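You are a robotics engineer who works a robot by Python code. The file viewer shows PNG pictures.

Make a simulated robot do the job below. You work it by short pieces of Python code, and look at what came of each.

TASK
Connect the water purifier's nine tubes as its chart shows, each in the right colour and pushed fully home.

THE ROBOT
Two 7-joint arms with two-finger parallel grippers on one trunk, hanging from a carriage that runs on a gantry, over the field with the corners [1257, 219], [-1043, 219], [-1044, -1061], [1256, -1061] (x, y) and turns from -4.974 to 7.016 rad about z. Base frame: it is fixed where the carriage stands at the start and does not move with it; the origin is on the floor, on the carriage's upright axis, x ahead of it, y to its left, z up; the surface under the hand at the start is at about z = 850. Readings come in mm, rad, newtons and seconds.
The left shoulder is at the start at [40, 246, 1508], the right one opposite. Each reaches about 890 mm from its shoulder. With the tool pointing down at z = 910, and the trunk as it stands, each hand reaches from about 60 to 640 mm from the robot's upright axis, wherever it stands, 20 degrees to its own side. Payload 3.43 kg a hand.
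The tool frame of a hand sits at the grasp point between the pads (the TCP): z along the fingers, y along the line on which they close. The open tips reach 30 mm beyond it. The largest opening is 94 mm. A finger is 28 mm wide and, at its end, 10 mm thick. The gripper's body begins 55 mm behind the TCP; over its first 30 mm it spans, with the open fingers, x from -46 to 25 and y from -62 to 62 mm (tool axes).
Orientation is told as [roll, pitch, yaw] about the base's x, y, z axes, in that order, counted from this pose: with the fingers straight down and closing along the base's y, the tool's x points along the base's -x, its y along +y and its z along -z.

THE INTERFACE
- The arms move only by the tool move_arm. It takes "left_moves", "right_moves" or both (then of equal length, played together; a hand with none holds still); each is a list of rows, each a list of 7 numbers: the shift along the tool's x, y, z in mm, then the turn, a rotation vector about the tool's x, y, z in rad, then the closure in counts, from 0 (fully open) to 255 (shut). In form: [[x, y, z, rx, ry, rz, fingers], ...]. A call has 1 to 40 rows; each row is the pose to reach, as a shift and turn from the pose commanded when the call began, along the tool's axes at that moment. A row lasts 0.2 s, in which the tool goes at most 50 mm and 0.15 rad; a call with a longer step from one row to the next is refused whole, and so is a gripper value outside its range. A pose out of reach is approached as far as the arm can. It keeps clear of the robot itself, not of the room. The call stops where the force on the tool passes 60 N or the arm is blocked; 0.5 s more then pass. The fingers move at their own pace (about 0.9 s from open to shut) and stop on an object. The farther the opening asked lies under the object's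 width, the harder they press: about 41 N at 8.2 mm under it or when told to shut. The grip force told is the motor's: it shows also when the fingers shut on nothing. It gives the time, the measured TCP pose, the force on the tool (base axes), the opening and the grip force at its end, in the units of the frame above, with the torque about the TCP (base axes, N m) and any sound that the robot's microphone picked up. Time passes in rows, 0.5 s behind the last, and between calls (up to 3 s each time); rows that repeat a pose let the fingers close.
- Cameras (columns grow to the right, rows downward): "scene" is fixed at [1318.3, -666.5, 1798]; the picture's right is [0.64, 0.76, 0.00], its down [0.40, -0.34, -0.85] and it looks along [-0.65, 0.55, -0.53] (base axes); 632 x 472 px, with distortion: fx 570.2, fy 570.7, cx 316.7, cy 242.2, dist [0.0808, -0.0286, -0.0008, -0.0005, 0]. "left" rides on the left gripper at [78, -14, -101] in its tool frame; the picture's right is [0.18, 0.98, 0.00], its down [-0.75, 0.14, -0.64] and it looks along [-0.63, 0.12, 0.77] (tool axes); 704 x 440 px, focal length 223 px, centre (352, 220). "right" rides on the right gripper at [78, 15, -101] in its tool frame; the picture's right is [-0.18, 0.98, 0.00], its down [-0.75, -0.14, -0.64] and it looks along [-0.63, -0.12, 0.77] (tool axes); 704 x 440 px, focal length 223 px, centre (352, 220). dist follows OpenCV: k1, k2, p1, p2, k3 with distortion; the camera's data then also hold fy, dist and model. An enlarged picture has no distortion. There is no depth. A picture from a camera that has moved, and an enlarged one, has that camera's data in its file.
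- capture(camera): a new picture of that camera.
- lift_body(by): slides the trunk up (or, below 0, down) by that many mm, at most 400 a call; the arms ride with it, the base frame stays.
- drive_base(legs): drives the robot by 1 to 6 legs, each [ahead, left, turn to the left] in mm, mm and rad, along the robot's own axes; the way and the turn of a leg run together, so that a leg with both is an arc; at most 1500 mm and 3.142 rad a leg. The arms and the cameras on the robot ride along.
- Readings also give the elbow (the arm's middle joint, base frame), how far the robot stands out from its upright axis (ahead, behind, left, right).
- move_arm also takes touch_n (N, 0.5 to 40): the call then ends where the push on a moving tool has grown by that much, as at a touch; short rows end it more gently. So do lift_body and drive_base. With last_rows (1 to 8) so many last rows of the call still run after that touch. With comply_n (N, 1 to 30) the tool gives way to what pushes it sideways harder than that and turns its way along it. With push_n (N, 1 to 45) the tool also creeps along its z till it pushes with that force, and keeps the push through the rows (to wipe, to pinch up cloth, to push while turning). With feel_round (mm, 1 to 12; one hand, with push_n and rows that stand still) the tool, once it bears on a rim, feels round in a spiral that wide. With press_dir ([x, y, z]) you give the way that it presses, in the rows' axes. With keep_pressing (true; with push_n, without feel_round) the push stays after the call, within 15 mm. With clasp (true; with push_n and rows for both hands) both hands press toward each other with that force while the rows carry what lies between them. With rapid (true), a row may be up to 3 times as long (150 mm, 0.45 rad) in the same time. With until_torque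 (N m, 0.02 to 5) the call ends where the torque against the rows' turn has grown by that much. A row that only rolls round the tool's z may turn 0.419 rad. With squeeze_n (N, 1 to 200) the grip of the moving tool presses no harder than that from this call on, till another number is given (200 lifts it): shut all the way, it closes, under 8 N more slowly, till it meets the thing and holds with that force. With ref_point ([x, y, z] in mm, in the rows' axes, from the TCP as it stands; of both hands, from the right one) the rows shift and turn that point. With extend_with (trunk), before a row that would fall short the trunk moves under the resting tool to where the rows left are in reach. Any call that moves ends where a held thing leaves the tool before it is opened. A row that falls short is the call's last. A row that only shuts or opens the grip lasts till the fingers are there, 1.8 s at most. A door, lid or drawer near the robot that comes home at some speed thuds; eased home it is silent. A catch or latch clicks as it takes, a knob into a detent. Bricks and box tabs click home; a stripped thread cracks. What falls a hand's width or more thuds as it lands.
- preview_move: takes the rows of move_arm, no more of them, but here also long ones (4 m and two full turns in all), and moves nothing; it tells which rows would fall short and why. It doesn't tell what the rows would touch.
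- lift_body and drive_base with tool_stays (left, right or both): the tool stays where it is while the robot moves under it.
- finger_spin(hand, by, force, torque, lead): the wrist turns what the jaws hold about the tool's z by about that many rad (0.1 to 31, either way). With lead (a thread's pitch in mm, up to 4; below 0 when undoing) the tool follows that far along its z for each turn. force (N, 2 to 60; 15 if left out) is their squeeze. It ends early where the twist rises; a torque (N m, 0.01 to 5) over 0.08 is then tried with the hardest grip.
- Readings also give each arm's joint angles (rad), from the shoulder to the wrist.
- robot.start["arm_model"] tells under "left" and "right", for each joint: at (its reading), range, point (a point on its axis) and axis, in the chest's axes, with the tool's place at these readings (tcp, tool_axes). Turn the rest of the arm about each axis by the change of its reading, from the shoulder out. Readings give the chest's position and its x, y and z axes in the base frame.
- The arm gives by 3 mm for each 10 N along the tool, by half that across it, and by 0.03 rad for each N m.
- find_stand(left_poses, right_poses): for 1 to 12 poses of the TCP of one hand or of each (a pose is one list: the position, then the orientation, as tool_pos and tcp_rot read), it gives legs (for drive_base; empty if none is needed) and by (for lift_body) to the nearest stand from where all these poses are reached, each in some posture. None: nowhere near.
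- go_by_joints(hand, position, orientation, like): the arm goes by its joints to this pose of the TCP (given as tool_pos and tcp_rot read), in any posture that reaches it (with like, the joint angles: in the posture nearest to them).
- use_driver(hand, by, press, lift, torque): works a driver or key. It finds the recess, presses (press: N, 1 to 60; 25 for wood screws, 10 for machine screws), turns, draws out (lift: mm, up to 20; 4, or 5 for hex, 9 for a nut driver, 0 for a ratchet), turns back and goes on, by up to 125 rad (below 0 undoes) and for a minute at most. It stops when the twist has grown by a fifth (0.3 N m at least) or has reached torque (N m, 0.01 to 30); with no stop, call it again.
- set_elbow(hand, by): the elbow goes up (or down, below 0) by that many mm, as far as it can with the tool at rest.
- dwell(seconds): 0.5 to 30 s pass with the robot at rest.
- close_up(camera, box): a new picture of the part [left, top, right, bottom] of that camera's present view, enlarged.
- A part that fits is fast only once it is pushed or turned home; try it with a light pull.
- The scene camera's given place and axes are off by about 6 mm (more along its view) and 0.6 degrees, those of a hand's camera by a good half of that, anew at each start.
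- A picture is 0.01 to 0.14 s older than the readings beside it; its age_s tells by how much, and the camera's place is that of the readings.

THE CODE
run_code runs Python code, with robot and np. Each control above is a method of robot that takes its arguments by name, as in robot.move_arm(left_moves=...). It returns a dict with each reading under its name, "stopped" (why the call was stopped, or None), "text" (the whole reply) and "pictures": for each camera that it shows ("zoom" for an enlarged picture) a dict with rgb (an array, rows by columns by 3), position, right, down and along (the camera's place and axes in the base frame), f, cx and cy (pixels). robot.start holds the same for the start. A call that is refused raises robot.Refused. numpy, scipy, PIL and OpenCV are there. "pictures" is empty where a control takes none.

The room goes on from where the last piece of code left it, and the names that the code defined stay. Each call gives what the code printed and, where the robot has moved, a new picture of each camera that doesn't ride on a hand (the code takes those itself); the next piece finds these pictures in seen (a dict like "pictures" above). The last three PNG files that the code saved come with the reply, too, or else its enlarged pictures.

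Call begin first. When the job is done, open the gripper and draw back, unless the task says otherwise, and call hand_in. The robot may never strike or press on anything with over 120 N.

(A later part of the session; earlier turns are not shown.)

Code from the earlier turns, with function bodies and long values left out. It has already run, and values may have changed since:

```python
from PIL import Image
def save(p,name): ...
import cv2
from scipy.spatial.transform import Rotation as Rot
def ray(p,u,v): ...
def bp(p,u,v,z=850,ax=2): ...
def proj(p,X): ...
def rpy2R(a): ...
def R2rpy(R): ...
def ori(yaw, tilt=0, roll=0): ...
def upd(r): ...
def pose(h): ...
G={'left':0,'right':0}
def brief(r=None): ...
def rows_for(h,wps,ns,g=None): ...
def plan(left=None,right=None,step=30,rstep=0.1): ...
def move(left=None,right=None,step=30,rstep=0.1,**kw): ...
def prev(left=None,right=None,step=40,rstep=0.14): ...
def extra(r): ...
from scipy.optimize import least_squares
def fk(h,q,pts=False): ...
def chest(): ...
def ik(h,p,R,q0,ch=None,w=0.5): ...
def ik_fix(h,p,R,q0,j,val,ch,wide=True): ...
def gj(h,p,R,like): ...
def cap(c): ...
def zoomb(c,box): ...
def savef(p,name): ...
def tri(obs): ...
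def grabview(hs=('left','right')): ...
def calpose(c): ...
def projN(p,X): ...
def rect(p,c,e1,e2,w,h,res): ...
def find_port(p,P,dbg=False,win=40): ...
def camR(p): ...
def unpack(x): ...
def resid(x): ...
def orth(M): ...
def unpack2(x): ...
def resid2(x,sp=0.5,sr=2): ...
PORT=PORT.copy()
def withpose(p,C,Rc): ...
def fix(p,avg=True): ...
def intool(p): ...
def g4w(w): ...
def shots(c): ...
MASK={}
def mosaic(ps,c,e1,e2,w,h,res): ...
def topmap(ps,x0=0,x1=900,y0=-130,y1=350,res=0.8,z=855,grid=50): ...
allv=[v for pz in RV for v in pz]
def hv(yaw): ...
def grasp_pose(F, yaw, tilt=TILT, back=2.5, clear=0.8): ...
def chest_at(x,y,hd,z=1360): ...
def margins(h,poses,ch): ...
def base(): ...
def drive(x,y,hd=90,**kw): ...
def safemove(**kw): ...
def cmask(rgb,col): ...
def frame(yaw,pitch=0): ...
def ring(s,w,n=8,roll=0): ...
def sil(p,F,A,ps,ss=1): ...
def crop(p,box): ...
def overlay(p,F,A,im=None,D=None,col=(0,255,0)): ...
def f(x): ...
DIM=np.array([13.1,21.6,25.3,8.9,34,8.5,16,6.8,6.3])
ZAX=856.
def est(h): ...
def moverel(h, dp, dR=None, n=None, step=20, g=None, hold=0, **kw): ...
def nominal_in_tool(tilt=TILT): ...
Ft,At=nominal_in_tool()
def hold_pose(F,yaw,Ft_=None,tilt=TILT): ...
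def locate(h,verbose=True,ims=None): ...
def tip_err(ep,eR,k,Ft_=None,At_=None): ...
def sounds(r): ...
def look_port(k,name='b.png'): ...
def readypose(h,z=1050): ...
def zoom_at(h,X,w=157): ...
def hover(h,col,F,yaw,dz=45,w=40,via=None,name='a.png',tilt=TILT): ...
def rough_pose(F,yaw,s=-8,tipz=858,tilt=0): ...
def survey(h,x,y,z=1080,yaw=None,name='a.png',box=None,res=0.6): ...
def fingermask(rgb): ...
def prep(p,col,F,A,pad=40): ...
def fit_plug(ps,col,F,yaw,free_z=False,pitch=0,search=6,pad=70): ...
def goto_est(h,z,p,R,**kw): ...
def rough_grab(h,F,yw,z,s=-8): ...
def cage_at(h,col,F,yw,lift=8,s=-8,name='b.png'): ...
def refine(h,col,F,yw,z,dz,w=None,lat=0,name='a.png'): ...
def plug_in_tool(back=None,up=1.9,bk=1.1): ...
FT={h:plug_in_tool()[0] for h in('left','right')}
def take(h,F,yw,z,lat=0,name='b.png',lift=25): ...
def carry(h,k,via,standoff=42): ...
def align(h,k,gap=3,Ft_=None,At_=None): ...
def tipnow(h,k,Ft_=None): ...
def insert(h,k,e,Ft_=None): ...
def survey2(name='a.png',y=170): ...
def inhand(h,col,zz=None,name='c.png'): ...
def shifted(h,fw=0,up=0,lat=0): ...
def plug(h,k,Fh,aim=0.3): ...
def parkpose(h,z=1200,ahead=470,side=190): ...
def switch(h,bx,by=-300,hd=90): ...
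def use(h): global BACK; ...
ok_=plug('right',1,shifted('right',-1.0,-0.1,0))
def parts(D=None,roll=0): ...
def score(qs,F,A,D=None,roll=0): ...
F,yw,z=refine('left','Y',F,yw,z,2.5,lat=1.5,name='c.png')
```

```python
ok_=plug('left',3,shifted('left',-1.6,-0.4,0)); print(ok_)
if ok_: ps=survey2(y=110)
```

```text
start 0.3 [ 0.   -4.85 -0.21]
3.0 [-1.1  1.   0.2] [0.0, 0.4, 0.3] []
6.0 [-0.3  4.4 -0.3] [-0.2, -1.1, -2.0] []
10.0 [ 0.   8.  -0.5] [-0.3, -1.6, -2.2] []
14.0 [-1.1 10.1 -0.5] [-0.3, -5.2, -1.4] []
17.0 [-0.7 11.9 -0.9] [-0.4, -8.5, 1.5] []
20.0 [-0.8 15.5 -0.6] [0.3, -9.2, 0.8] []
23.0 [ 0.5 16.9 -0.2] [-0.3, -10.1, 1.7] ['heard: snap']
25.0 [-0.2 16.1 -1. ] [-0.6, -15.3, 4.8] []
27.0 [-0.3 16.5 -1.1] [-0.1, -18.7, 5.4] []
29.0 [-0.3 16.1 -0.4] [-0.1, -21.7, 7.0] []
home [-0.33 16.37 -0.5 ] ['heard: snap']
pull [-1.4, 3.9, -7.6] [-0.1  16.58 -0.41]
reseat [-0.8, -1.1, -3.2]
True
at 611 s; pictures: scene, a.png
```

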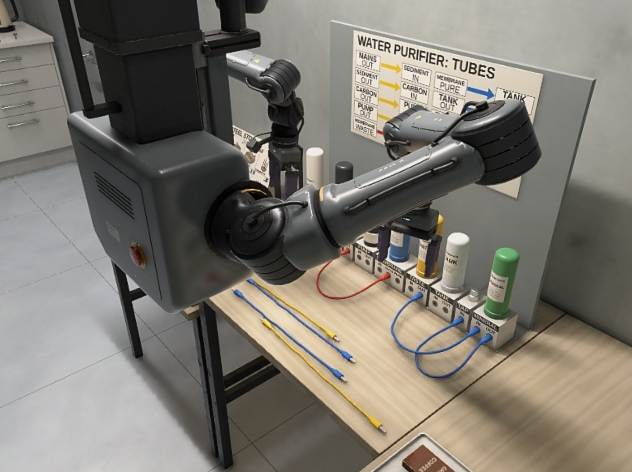

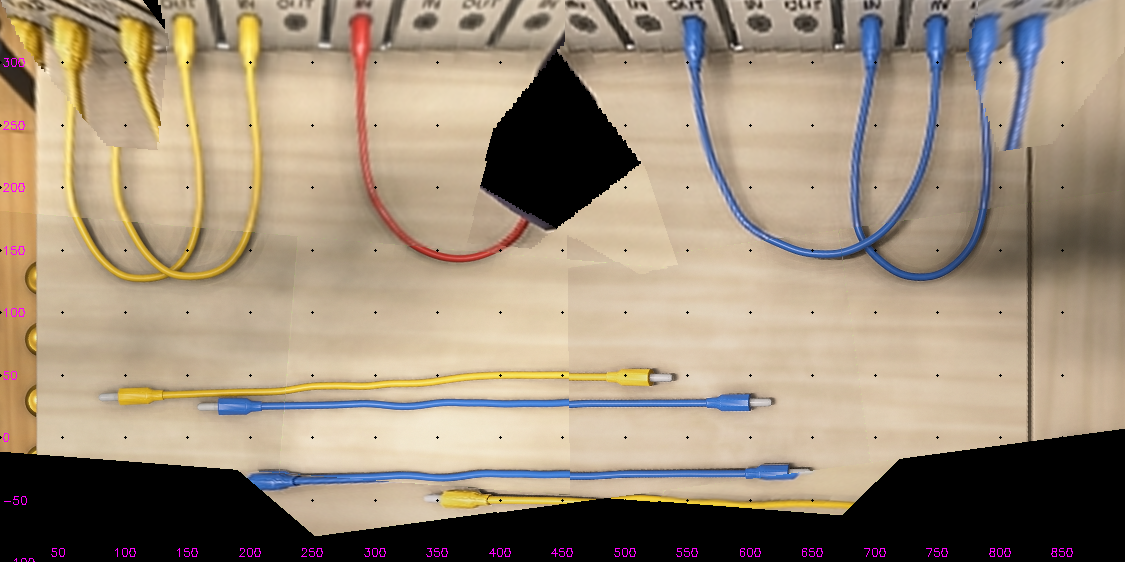

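```python
def gray(im): return im.astype('f4').mean(2)
def visible(p,X,mask):
    d=X-p['position']; dep=d@p['along']; uv=projN(p,X)
    if (dep<20).any() or (uv<2).any() or (uv[...,0]>701).any() or (uv[...,1]>437).any(): return False
    un=((d@p['right'])/dep*222.7+352).astype(int); vn=((d@p['down'])/dep*222.7+220).astype(int)
    return bool(mask[vn,un].all())
EM={c:cv2.erode(MASK[c],np.ones((7,7),'u1')) for c in MASK}
TP={}
for i in range(18):
    for j,zc in enumerate((904.5,921)):
        best=None
        for p in allv:
            c=PORT[i]+[0,0,zc-PORT[i,2]]; im,X=rect(p,c,[1,0,0],[0,0,-1],28,15,0.25)
            if not visible(p,X,EM[p['cam']]): continue
            d=c-p['position']; sc=p['f']/np.linalg.norm(d)*d[1]/np.linalg.norm(d)
            if best is None or sc>best[0]: best=(sc,c,im)
        if best: TP[i,j]=(best[1],cv2.GaussianBlur(gray(best[2]),(0,0),1.2),best[2])
print(len(TP))
Image.fromarray(np.vstack([np.hstack([TP[i,j][2] if (i,j) in TP else np.zeros((60,112,3),'u1') for i in rr]) for rr in(range(9),range(9,18)) for j in(1,0)])).save('a.png')
def find_label(p,key):
    c,T,_=TP[key]
    if (c-p['position'])@p['along']<30: return None
    uv=projN(p,c)
    if not(15<uv[0]<689 and 15<uv[1]<425): return None
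    im,X=rect(p,c,[1,0,0],[0,0,-1],28+8,15+8,0.25)
    if fingermask(im).mean()>0.03: return None
    m=cv2.matchTemplate(cv2.GaussianBlur(gray(im),(0,0),1.2),T,cv2.TM_CCOEFF_NORMED); v,u=np.unravel_index(m.argmax(),m.shape)
    if m[v,u]<0.9 or not(0<u<m.shape[1]-1 and 0<v<m.shape[0]-1): return None
    du=u+0.5*(m[v,u-1]-m[v,u+1])/(m[v,u-1]-2*m[v,u]+m[v,u+1])-16; dv_=v+0.5*(m[v-1,u]-m[v+1,u])/(m[v-1,u]-2*m[v,u]+m[v+1,u])-16
    Q=c+np.array([du,0,-dv_])*0.25
    return projN(p,Q),Q,m[v,u]
def locate(h,verbose=True,use_ports=True,use_labels=True):
    pc=fix(cap(h)); ims=[fix(zoomb(h,[190,135,514,337])),pc]; obs=[]
    for i in range(18):
        if abs(PORT[i,0]-pc['ep'][0])>200: continue
        for im in ims:
            b=find_port(im,PORT[i]) if use_ports else None
            if b is not None and np.linalg.norm(b[1]-PORT[i])<4: obs.append((i,PORT[i],im,b[0],0.15)); break
        for j in(0,1):
            if (i,j) in TP and use_labels:
                for im in ims:
                    b=find_label(im,(i,j))
                    if b is not None: obs.append((f'L{i}.{j}',TP[i,j][0],im,b[0],0.25)); break
    def f(x):
        r=[]; dR=Rot.from_rotvec(x[3:]/1000).as_matrix()
        for i,X,im,uv,sg in obs:
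            q=withpose(im,pc['ep']+x[:3]+dR@(im['position']-pc['ep']),dR@camR(im))
            r+=list((projN(q,X)-uv)*222.7/im['f']/sg)
        return np.r_[r,x[:3]/0.6,x[3:]/1.5]
    s=least_squares(f,np.zeros(6),loss='soft_l1'); x=s.x
    ep=pc['ep']+x[:3]; eR=Rot.from_rotvec(x[3:]/1000).as_matrix()@pc['eR']
    if verbose or len(obs)<2: print('marks',[o[0] for o in obs],'corr',x.round(2),'rms',np.std(s.fun[:-6]).round(2) if obs else None)
    return ep,eR,ims
switch('right',-20); use('right')
safemove(right=hold_pose(PORT[4]+[0,-50,45],90,FT['right'])); G['right']=g4w(13); moverel('right',[0,0,0],hold=2)
for a,b in((1,0),(0,1),(1,1)):
    ep,eR,_=locate('right',True,a,b); print(tip_err(ep,eR,4,FT['right'])[0].round(2))
save(cap('right'),'b.png')
```

```text
36
marks [6, 7, 8] corr [-0.12  0.44 -0.3   0.03  0.38  0.84] rms 0.35
[  0.84 -32.96  45.35]
marks ['L0.0', 'L2.0', 'L2.1', 'L6.0', 'L6.1', 'L7.0', 'L7.1', 'L8.0', 'L8.1'] corr [-0.08  0.8  -0.66 -0.07 -0.21  0.56] rms 0.13
[  0.9  -32.6   44.99]
marks ['L0.0', 'L2.0', 'L2.1', 6, 'L6.0', 'L6.1', 7, 'L7.0', 'L7.1', 8, 'L8.0', 'L8.1'] corr [-0.03  0.76 -0.61 -0.23 -0.27  0.63] rms 0.29
[  0.95 -32.64  45.03]
at 619 s; pictures: scene, a.png, b.png
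```

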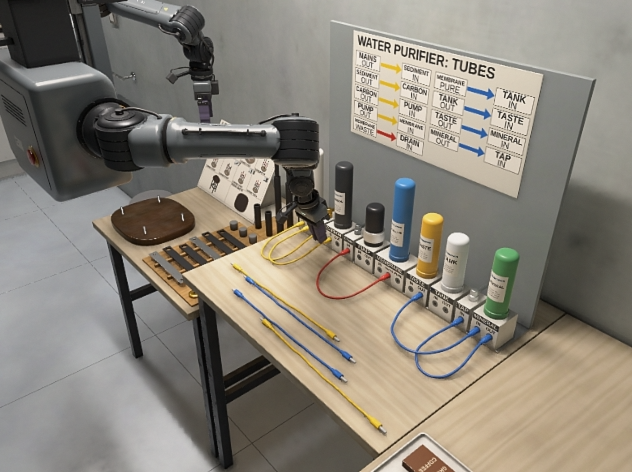

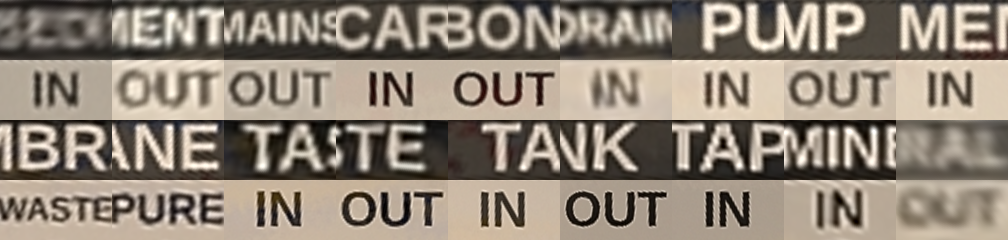

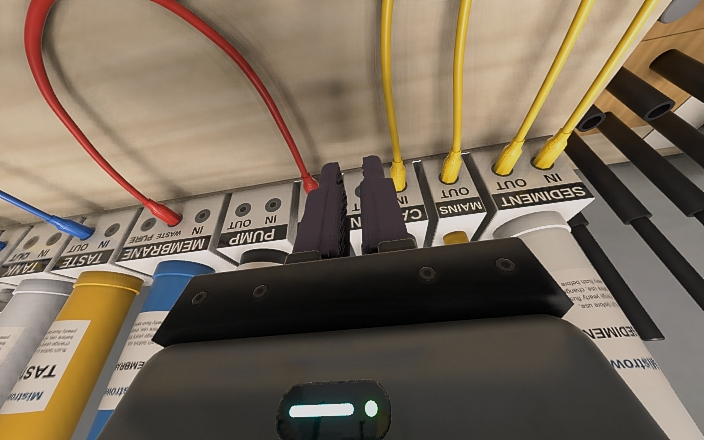

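```python
safemove(right=([230,150,1010],ori(120,15)))
drive(-60,-330)
F,yw,z=hover('right','Y',[96,33,ZAX],183,w=30)
F,yw,z=refine('right','Y',F,yw,z,14,w=23,name='b.png'); brief()
```

```text
plug [ 98.7  32.2 856. ] 182.1 q 0.93
plug [ 97.7  31.2 856. ] 182.0 q 0.94 togo along/lat/z [  1.2   1.  -13.6]
left [-254.4  138.3 1198.1] [-0.1 -0.1 55.8] F [0.1, 0.0, 0.8] w 93.6 g 0.0 q [ 2.22  0.59 -2.09  1.89 -1.28  0.46  2.19]
right [125.   34.1 896.6] [   0.2  -18.3 -178. ] F [-0.3, 0.4, 0.0] w 22.2 g 0.1 q [ 1.47  0.88 -2.17  2.   -0.7  -0.14  0.95]
at 627 s; pictures: scene, a.png, b.png
```

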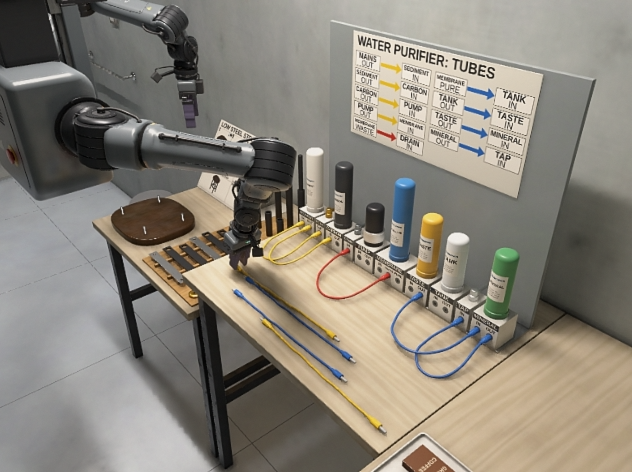

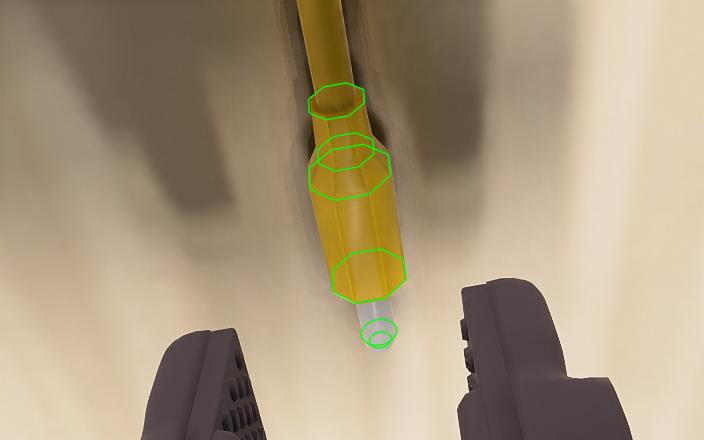

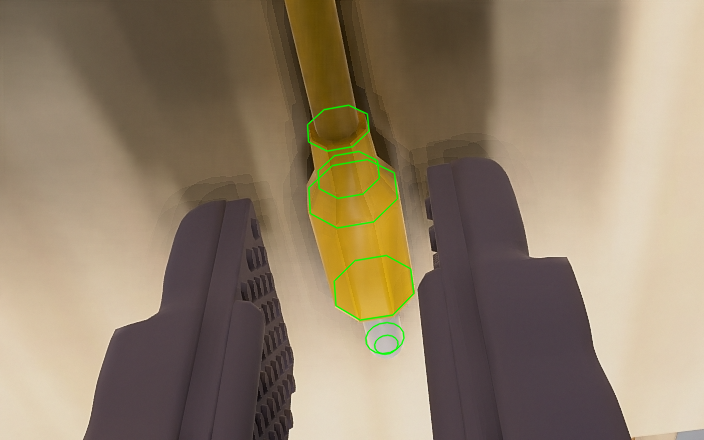

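```python
BACKH={'left':4.2,'right':4.8}
FT['left']=plug_in_tool(back=4.2,up=1.0,bk=1.2)[0]+At@[0,0.3,0]
FT['right']=plug_in_tool(back=4.8,up=1.5,bk=1.8)[0]
use('right')
zz=take('right',F,yw,z,name='c.png')
carry('right',4,[([130,130,925],160),([205,220,925],125),([237,255,912],95)])
e=align('right',4)
```

```text
STOPPED: stopped in row 9 (right hand): the force on the tool changed by as much as was asked; the commanded pose now lies on the row's line, as far along as the tool got
corner z 849.6 [-0.3, 0.4, 0.1]
width 12.0 41.2 [0.2, -0.4, -0.7]
width 12.0 [-0.8, 0.4, -0.3] [ 1.44  0.8  -1.93  1.51 -0.88 -0.28  2.26]
marks ['L0.0', 'L2.0', 6, 'L6.0', 7, 'L7.0', 8, 'L8.0', 'L8.1'] corr [ 0.27  0.72 -0.56 -0.37 -0.41  0.04] rms 0.33
marks ['L0.0', 'L2.0', 6, 'L6.0', 7, 'L7.0', 8, 'L8.0', 'L8.1'] corr [-0.3  -0.53 -0.73 -0.42 -0.35 -0.24] rms 0.47
marks ['L0.0', 'L2.0', 6, 'L6.0', 7, 'L7.0', 8, 'L8.0', 'L8.1'] corr [-0.07  0.68 -0.27 -0.38  0.95  0.46] rms 0.4
tip err [-0.14 -3.2   0.01] [90.   0.3]
at 641 s; pictures: scene, c.png, a.png, b.png
```

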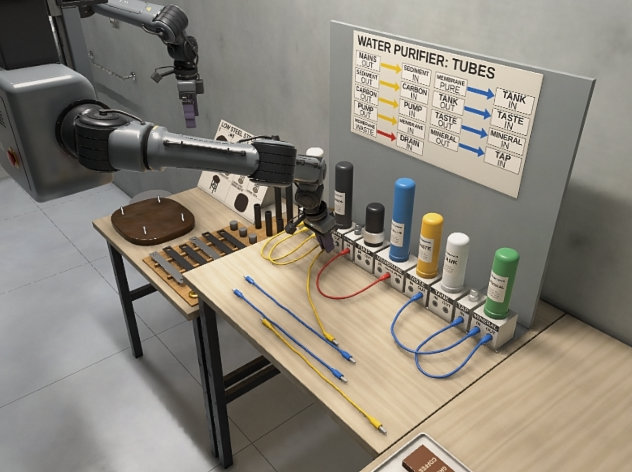

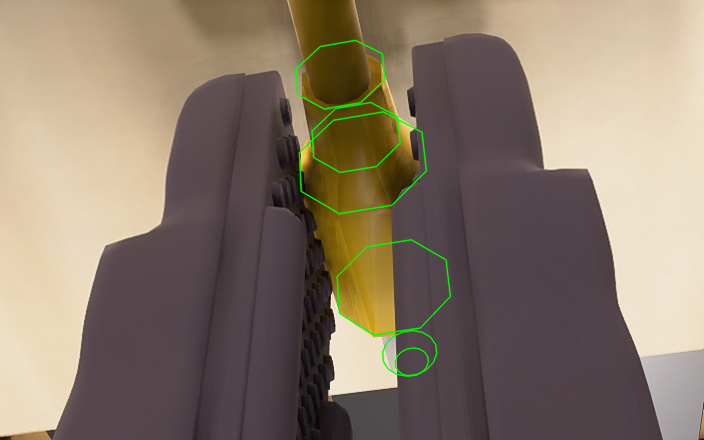

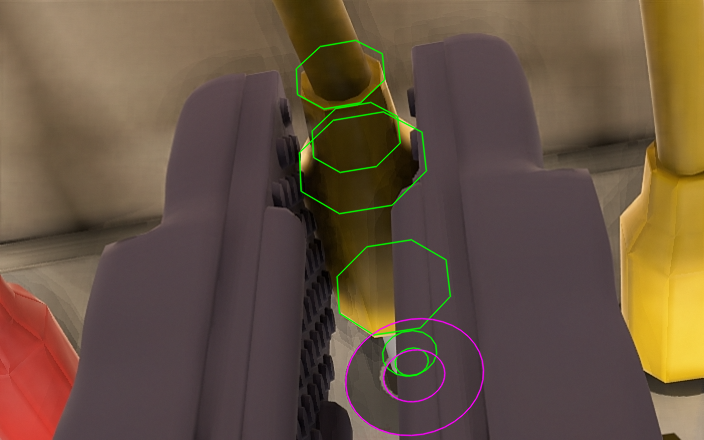

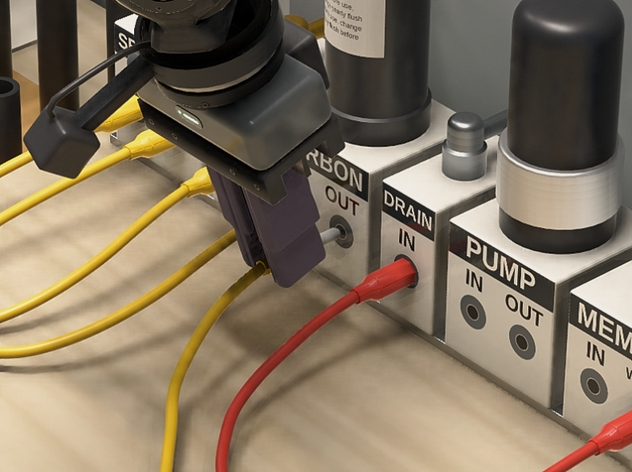

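```python
ok_=plug('right',4,shifted('right',0.4,0,0)); print(ok_)
if ok_: ps=survey('right',380,110,1150,box=(100,760,-80,340),res=0.62)
```

```text
start 0.3 [-0.2  -2.75 -0.28]
3.0 [1.1 1.8 0.1] [0.0, -0.4, -1.5] []
6.0 [-0.   3.9  1.3] [0.7, -3.5, 1.3] []
10.0 [0.3 9.8 0.3] [0.5, -2.9, 1.2] []
14.0 [ 0.8 10.3  0.1] [0.3, -7.8, 2.6] []
17.0 [ 0.9 10.6 -0.4] [1.9, -11.2, 5.2] []
20.0 [ 0.4 16.   0.4] [2.3, -9.9, 3.7] ['heard: snap']
23.0 [ 0.3 15.5 -0.3] [1.4, -13.5, 5.3] []
25.0 [ 0.  15.3 -0.4] [0.1, -17.8, 8.1] []
27.0 [ 0.8 15.6 -0.6] [-0.4, -22.7, 7.9] []
home [ 0.06 16.06 -0.88] ['heard: snap']
pull [0.4, 3.4, -3.6] [ 0.08 15.96 -0.67]
reseat [1.3, -2.6, -1.8]
True
at 662 s; pictures: scene, a.png
```

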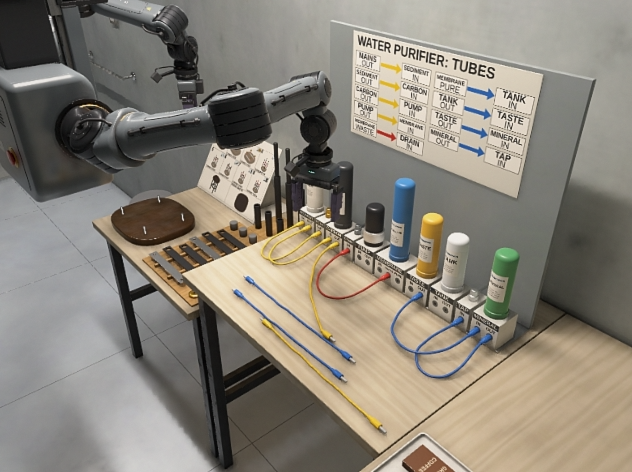

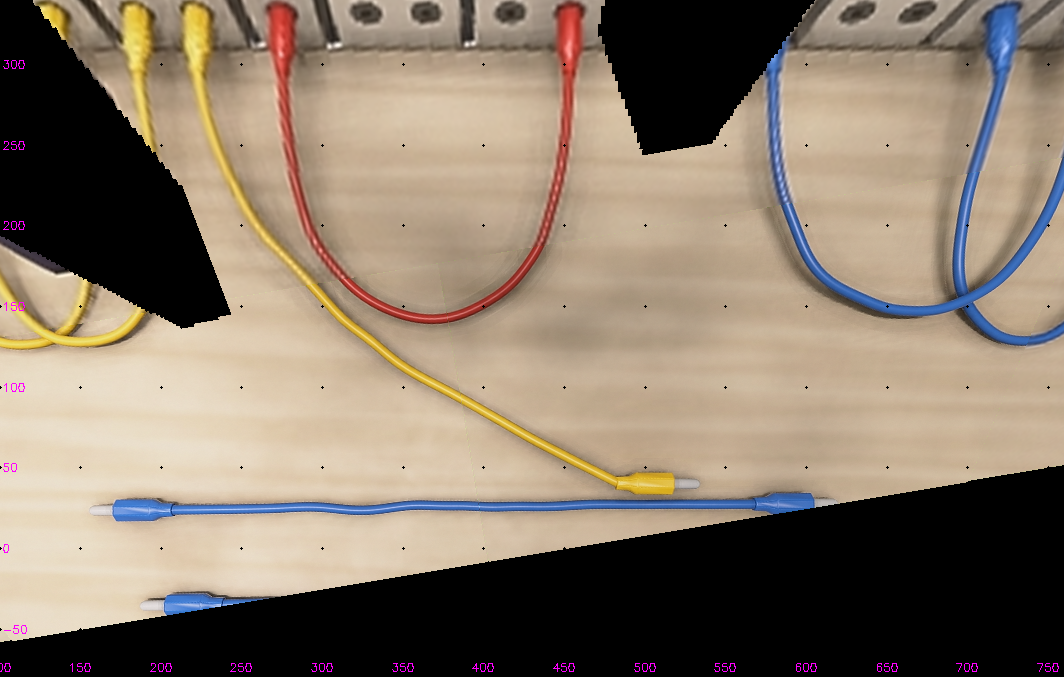

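```python
switch('left',610,-320); use('left')
F,yw,z=hover('left','Y',[517,40,ZAX],0)
rough_grab('left',F,yw,z,s=-8)
F,yw,z=cage_at('left','Y',[535,68,ZAX],-8,s=-8)
F,yw,z=refine('left','Y',F,yw,z,2.5,lat=1.5,name='c.png')
```

```text
plug [518.1  41.1 856. ] -1.9 q 0.93
STOPPED: stopped in row 9 (left hand): the force on the tool changed by as much as was asked; the commanded pose now lies on the row's line, as far along as the tool got
tips [509.5  42.3 856. ]
width 11.9 29.2
STOPPED: stopped in row 7 (left hand): the force on the tool changed by as much as was asked; the commanded pose now lies on the row's line, as far along as the tool got
caged [531.3  65.  856. ] -13.8 q 0.84
plug [532.8  64.5 856. ] -13.3 q 0.88 togo along/lat/z [ 2.4 -1.5 -2.6]
at 683 s; pictures: scene, a.png, b.png, c.png
```

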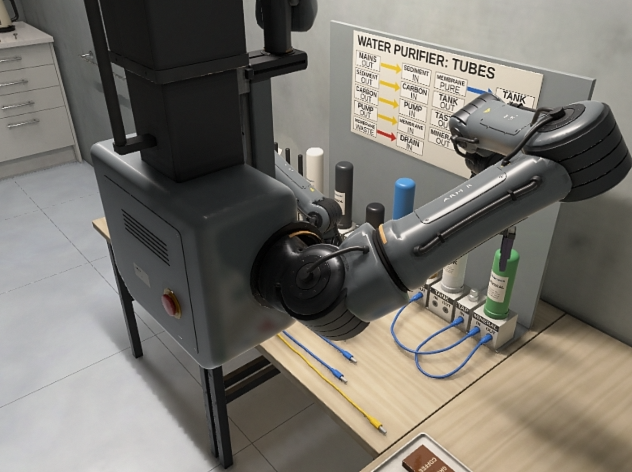

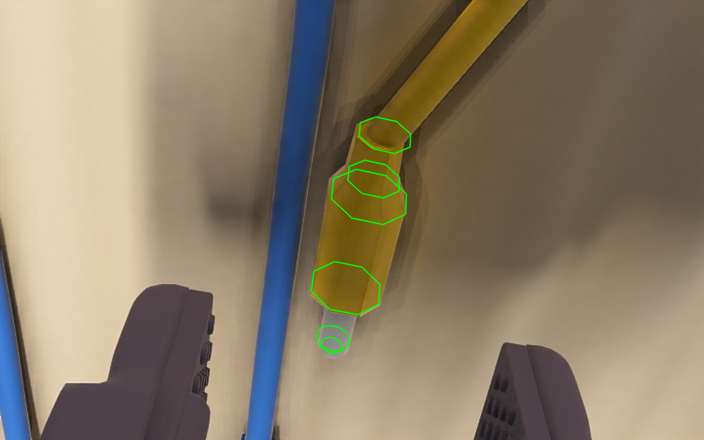

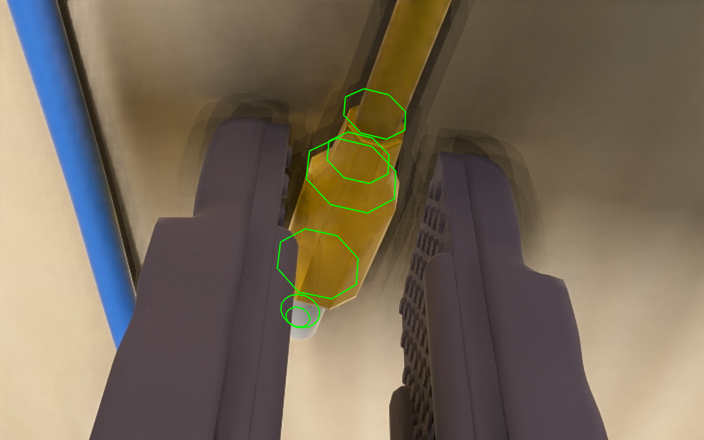

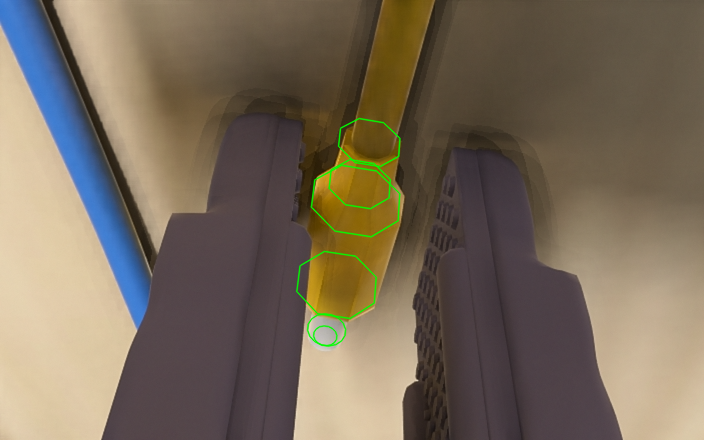

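```python
zz=take('left',F,yw,z,lat=1,name='c.png')
carry('left',6,[([480,150,945],20),([390,225,940],60),([335,255,915],86)])
e=align('left',6); save(cap('left'),'b.png')
```

```text
STOPPED: stopped in row 6 (left hand): the force on the tool changed by as much as was asked; the commanded pose now lies on the row's line, as far along as the tool got
corner z 849.8 [0.5, -0.8, -0.3]
width 12.1 41.0 [-0.4, -0.5, 0.1]
width 12.1 [0.2, 0.1, -0.9] [ 1.46  0.75 -1.96  1.55 -0.87 -0.28  2.3 ]
marks ['L2.0', 'L2.1', 'L3.0', 'L4.0', 8, 'L8.0', 'L9.0', 'L9.1', 10, 'L10.0', 'L10.1', 11, 'L11.0', 'L11.1'] corr [-0.22 -0.17  0.37 -0.24  0.7  -0.59] rms 0.33
marks ['L2.0', 'L2.1', 'L3.0', 'L4.0', 8, 'L8.0', 'L9.0', 'L9.1', 10, 'L10.0', 'L10.1', 11, 'L11.0', 'L11.1'] corr [-0.49 -0.21  0.25 -0.47  0.94  0.12] rms 0.37
marks ['L2.0', 'L2.1', 'L3.0', 'L3.1', 'L4.0', 8, 'L8.0', 'L9.0', 'L9.1', 10, 'L10.0', 'L10.1', 11, 'L11.0'] corr [-0.83  0.62  1.11 -0.34 -0.43 -1.19] rms 0.36
tip err [ 0.17 -3.41  0.23] [90.  -0.1]
at 695 s; pictures: scene, c.png, a.png, b.png
```

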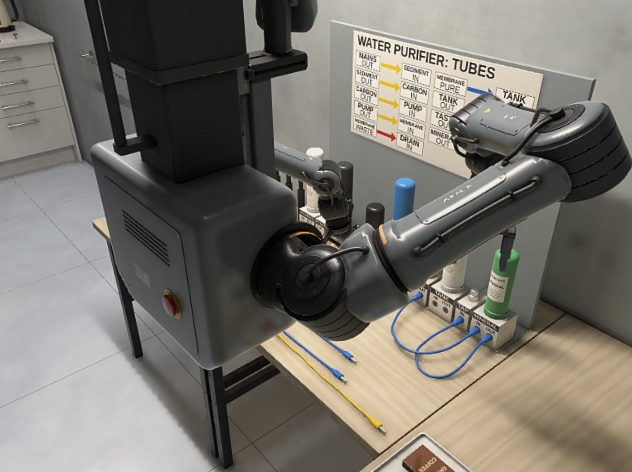

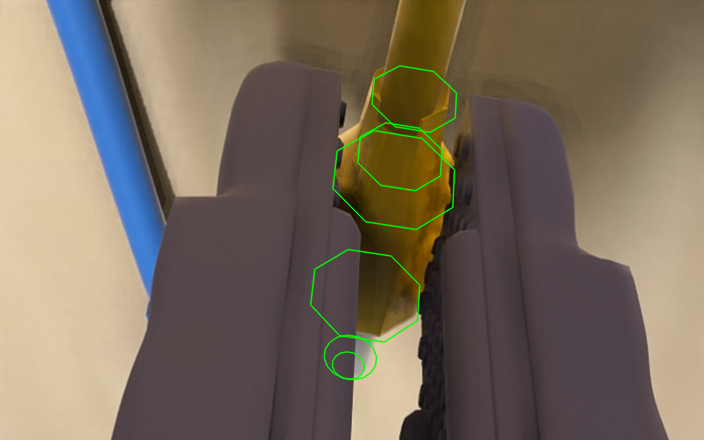

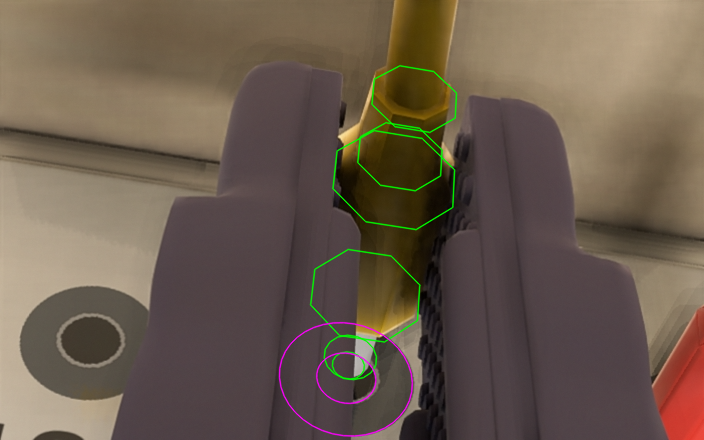

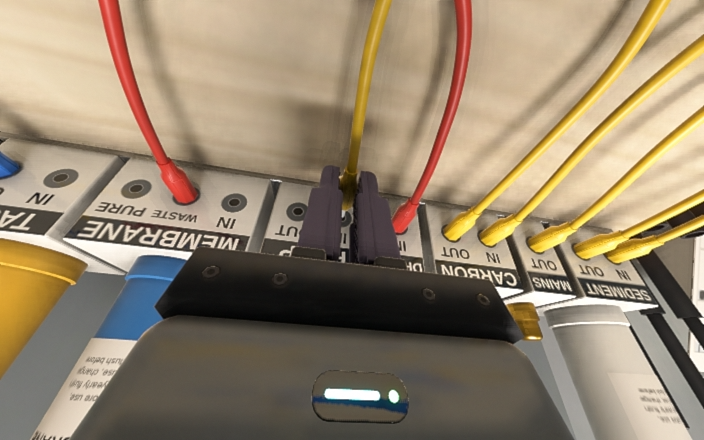

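```python
ok_=plug('left',6,shifted('left',-0.8,-0.1,0)); print(ok_)
if ok_: ps=survey('left',470,80,1170,box=(100,880,-110,340),res=0.7)
```

```text
start 0.3 [ 0.17 -4.21 -0.17]
3.0 [-0.2  1.4 -0.2] [-1.2, -0.5, -1.7] []
6.0 [-0.8  4.4 -0.4] [-0.8, -3.0, -1.0] []
10.0 [-1.   8.2 -0.3] [-0.1, -2.6, 0.1] []
14.0 [-0.4 11.5 -0.7] [-1.0, -7.1, 2.9] []
17.0 [-0.6 11.4 -0.1] [0.2, -10.1, 2.8] []
20.0 [-0.4 14.6 -0.5] [-0.7, -9.3, 2.0] ['heard: snap']
23.0 [ 0.  16.  -0.7] [-1.1, -13.6, 4.9] []
25.0 [-0.7 16.  -1.5] [0.1, -18.1, 9.4] []
27.0 [-0.3 16.2 -1.2] [0.4, -20.9, 6.4] []
home [-0.46 15.96 -0.52] ['heard: snap']
pull [-1.8, 4.6, -5.8] [-0.49 15.83 -0.32]
reseat [-2.0, -0.7, -2.2]
True
at 717 s; pictures: scene, a.png
```

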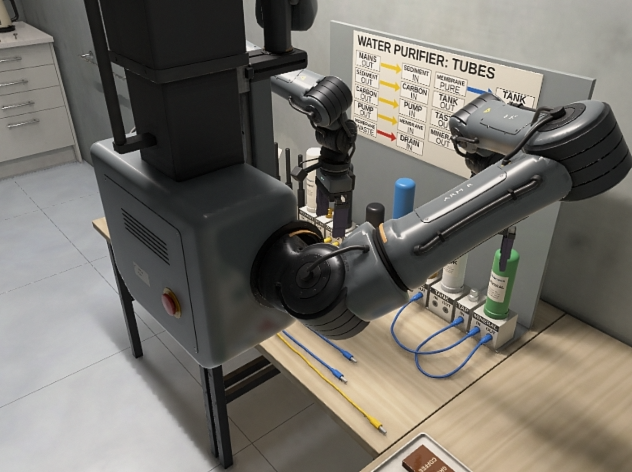

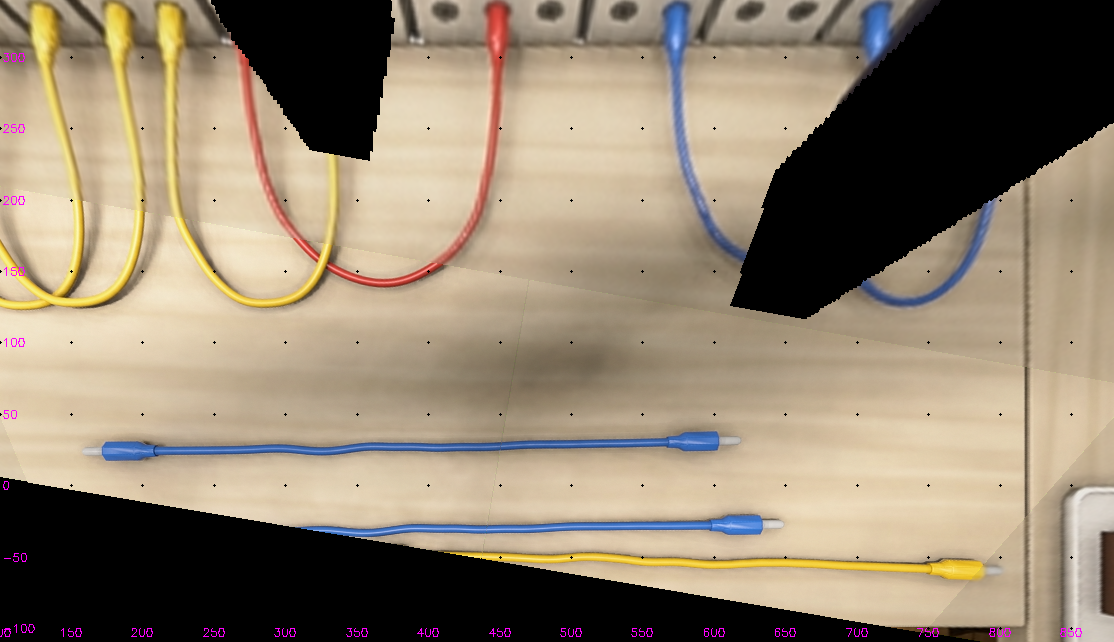

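```python
switch('left',870,-320); use('left')
F,yw,z=hover('left','B',[603,31,ZAX],1,w=30)
F,yw,z=refine('left','B',F,yw,z,14,w=23,name='b.png')
zz=take('left',F,yw,z,name='c.png')
carry('left',14,[([640,130,935],35),([650,225,930],75),([647,255,915],88)])
e=align('left',14); save(cap('left'),'b.png')
```

```text
[519.0, 94.0, 551.0, 442.0]
plug [602.6  32.2 856. ] 1.6 q 0.88
plug [602.5  32.6 856. ] 1.9 q 0.85 togo along/lat/z [  0.3  -0.2 -14.9]
STOPPED: stopped in row 7 (left hand): the force on the tool changed by as much as was asked; the commanded pose now lies on the row's line, as far along as the tool got
corner z 851.3 [0.7, -0.3, 0.1]
width 12.2 40.6 [0.0, 0.4, 0.3]
width 12.2 [-0.5, -0.2, -0.8] [ 1.41  0.62 -1.88  1.53 -0.94 -0.35  2.4 ]
marks [10, 'L10.0', 'L10.1', 11, 'L11.0', 'L12.0', 'L16.0'] corr [ 0.04 -0.05 -0.06  0.04 -0.71  0.18] rms 0.18
marks ['L9.0', 'L9.1', 10, 'L10.0', 'L10.1', 11, 'L11.0', 'L12.0', 'L15.0', 'L16.0'] corr [ 0.16 -0.71  1.02  0.3   0.03  0.64] rms 0.25
marks [10, 'L10.0', 'L10.1', 11, 'L11.0', 'L12.0', 'L16.0', 'L16.1'] corr [-1.07  0.8   1.25  0.25  0.91  0.02] rms 0.27
tip err [-0.34 -2.41 -0.18] [90.2  0.1]
at 738 s; pictures: scene, c.png, a.png, b.png
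```

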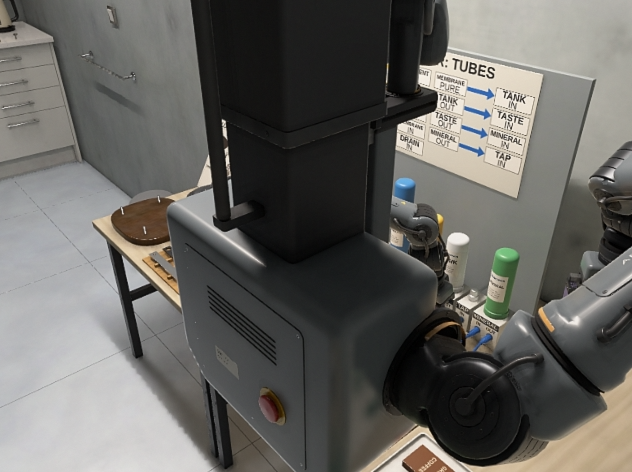

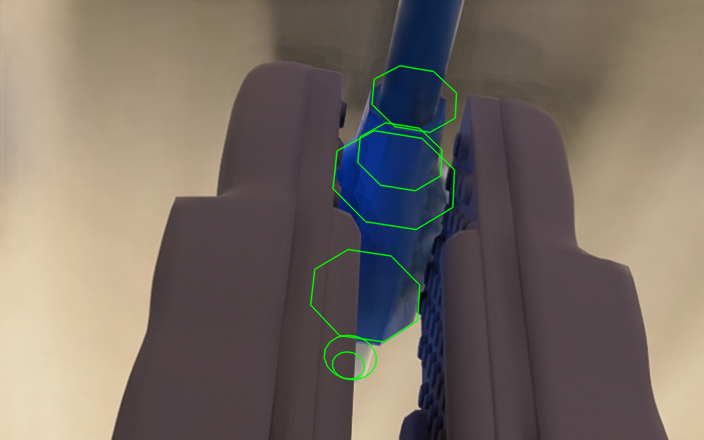

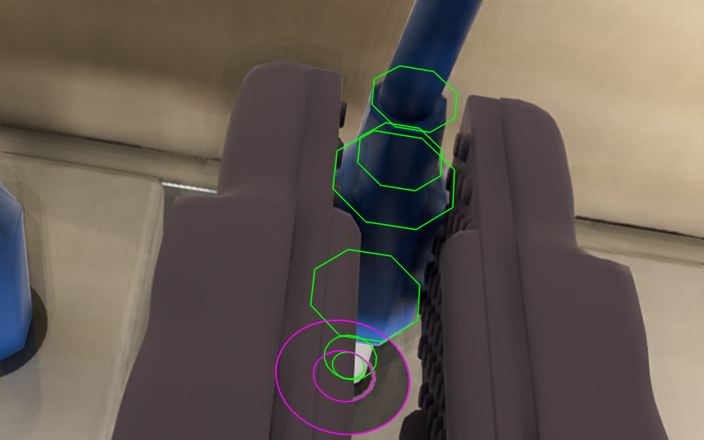

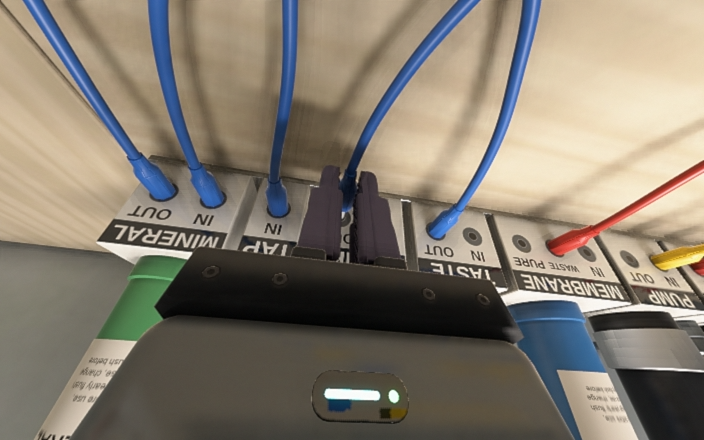

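```python
ok_=plug('left',14,shifted('left',1.0,-0.1,0),aim=0.5); print(ok_)
if ok_: ps=survey('left',520,80,1170,box=(100,880,-110,340),res=0.7)
```

```text
start 0.5 [-0.08 -1.42  0.21]
3.0 [-0.8  3.5 -0.3] [-1.8, -1.2, 0.4] []
6.0 [-0.6  4.6 -0.2] [-1.4, -3.6, 1.2] []
10.0 [-2.  10.  -0.5] [-0.3, -3.5, 0.5] []
14.0 [-0.2 10.5 -0.3] [-0.2, -6.1, 2.3] []
17.0 [-0.1 11.4 -0.5] [-0.9, -11.7, 4.8] []
20.0 [-0.5 15.5 -0.5] [-3.3, -9.7, 3.8] ['heard: snap']
23.0 [ 0.2 15.8 -0.5] [-0.7, -15.8, 6.6] []
25.0 [ 0.2 15.5 -0.9] [-1.9, -19.7, 8.1] []
home [-0.5  15.73 -0.27] ['heard: snap']
pull [-1.1, 3.4, -3.3] [-0.53 15.64 -0.13]
reseat [-0.8, -3.1, 2.1]
True
at 758 s; pictures: scene, a.png
```

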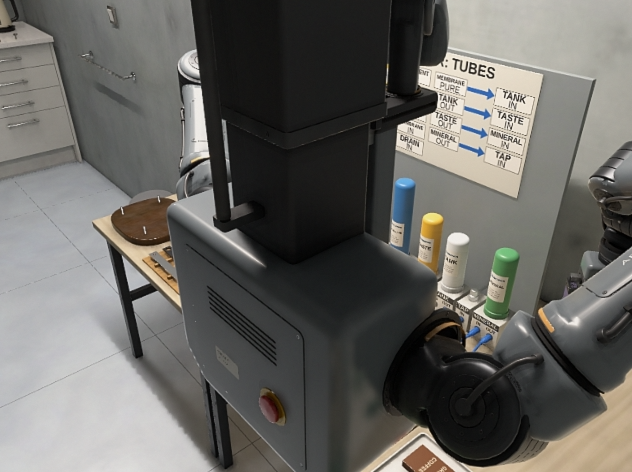

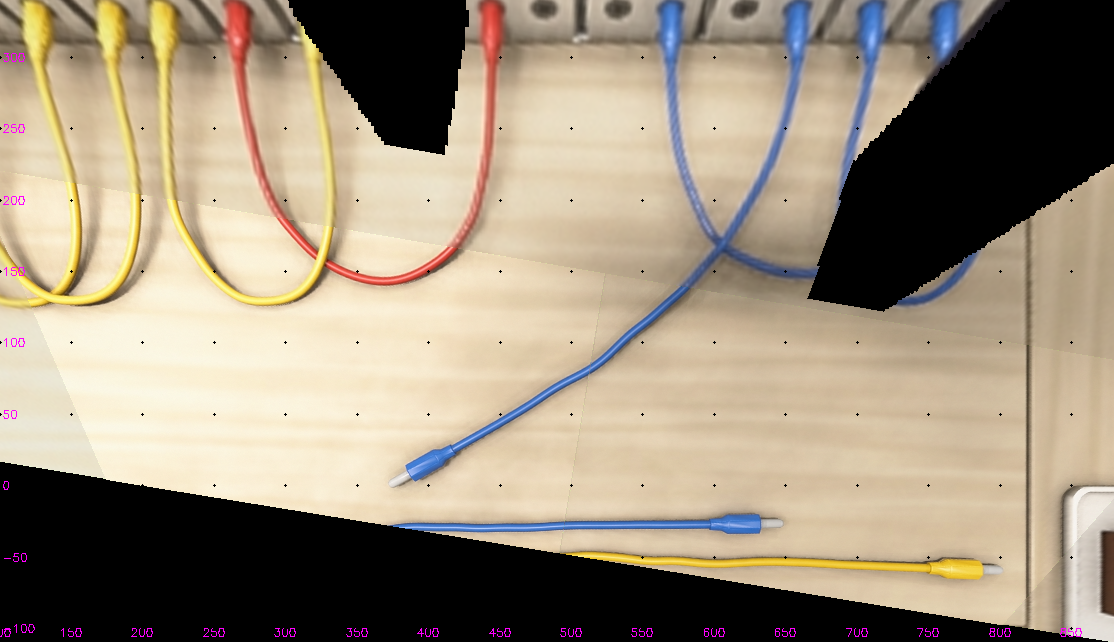

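```python
switch('right',250,-340); use('right')
F,yw,z=hover('right','B',[387,8,ZAX],210,w=30)
F,yw,z=refine('right','B',F,yw,z,14,w=23,name='b.png'); brief()
```

```text
plug [388.8   7.5 856. ] 209.4 q 0.92
plug [388.9   6.5 856. ] 209.4 q 0.92 togo along/lat/z [ -0.6   2.4 -13.5]
left [  46.7  127.2 1200.4] [-0.3 -0.1 56.1] F [-1.0, 0.2, -0.1] w 93.9 g 0.1 q [ 2.25  0.58 -2.11  1.88 -1.27  0.49  2.18]
right [410.7  21.9 896.5] [   0.2  -18.  -150.5] F [-0.1, 0.4, 0.9] w 22.8 g 0.1 q [ 1.54  0.75 -2.2   1.94 -0.78  0.02  0.61]
at 771 s; pictures: scene, a.png, b.png
```

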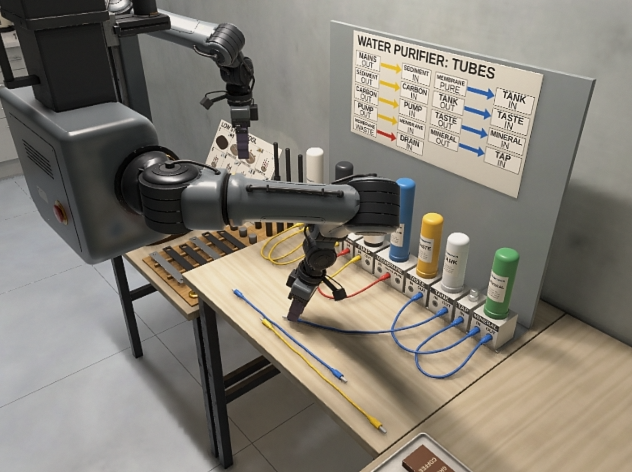

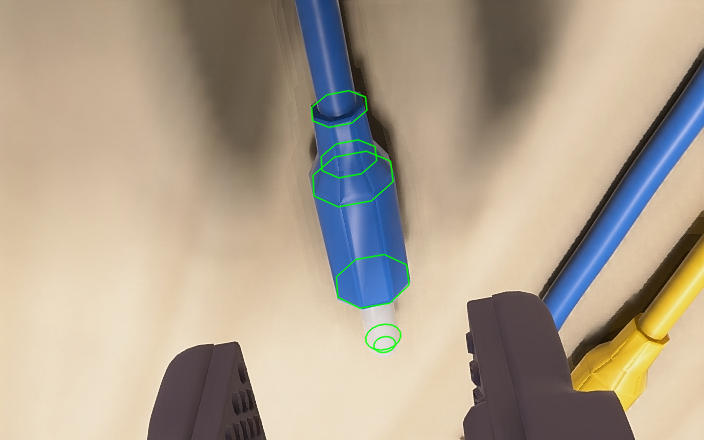

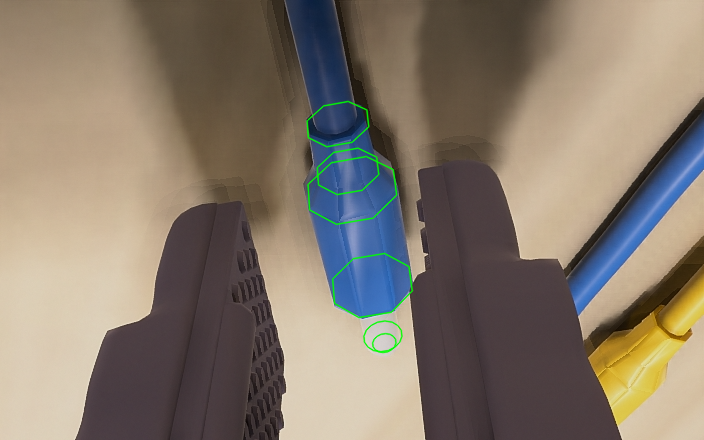

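```python
zz=take('right',F,yw,z,name='c.png')
carry('right',11,[([410,130,935],165),([490,225,930],120),([530,255,915],94)])
e=align('right',11)
```

```text
STOPPED: stopped in row 7 (right hand): the force on the tool changed by as much as was asked; the commanded pose now lies on the row's line, as far along as the tool got
corner z 850.0 [-0.7, 0.0, 0.4]
width 12.2 41.4 [-0.3, 0.3, -0.4]
width 12.3 [-0.1, -0.5, 0.2] [ 1.42  0.78 -1.89  1.5  -0.9  -0.28  2.26]
marks ['L6.0', 'L6.1', 7, 'L7.0', 'L7.1', 8, 'L8.0', 'L9.0', 10, 13, 'L13.0', 'L14.0', 'L15.0'] corr [-1.22 -0.03  0.09  0.39 -0.23 -0.08] rms 0.42
marks ['L6.0', 7, 'L7.0', 'L7.1', 8, 'L8.0', 'L8.1', 'L9.0', 10, 'L10.0', 13, 'L13.0', 'L14.0', 'L15.0', 'L15.1'] corr [ 0.22 -0.3  -0.28  0.25 -0.03  0.49] rms 0.39
marks ['L6.0', 7, 'L7.0', 'L7.1', 8, 'L8.0', 'L8.1', 'L9.0', 10, 'L10.0', 13, 'L13.0', 'L14.0', 'L15.0', 'L15.1'] corr [-0.36  0.01 -0.19  0.6  -0.91 -0.06] rms 0.44
tip err [ 0.22 -3.17 -0.08] [89.7  0.2]
at 785 s; pictures: scene, c.png, a.png, b.png
```

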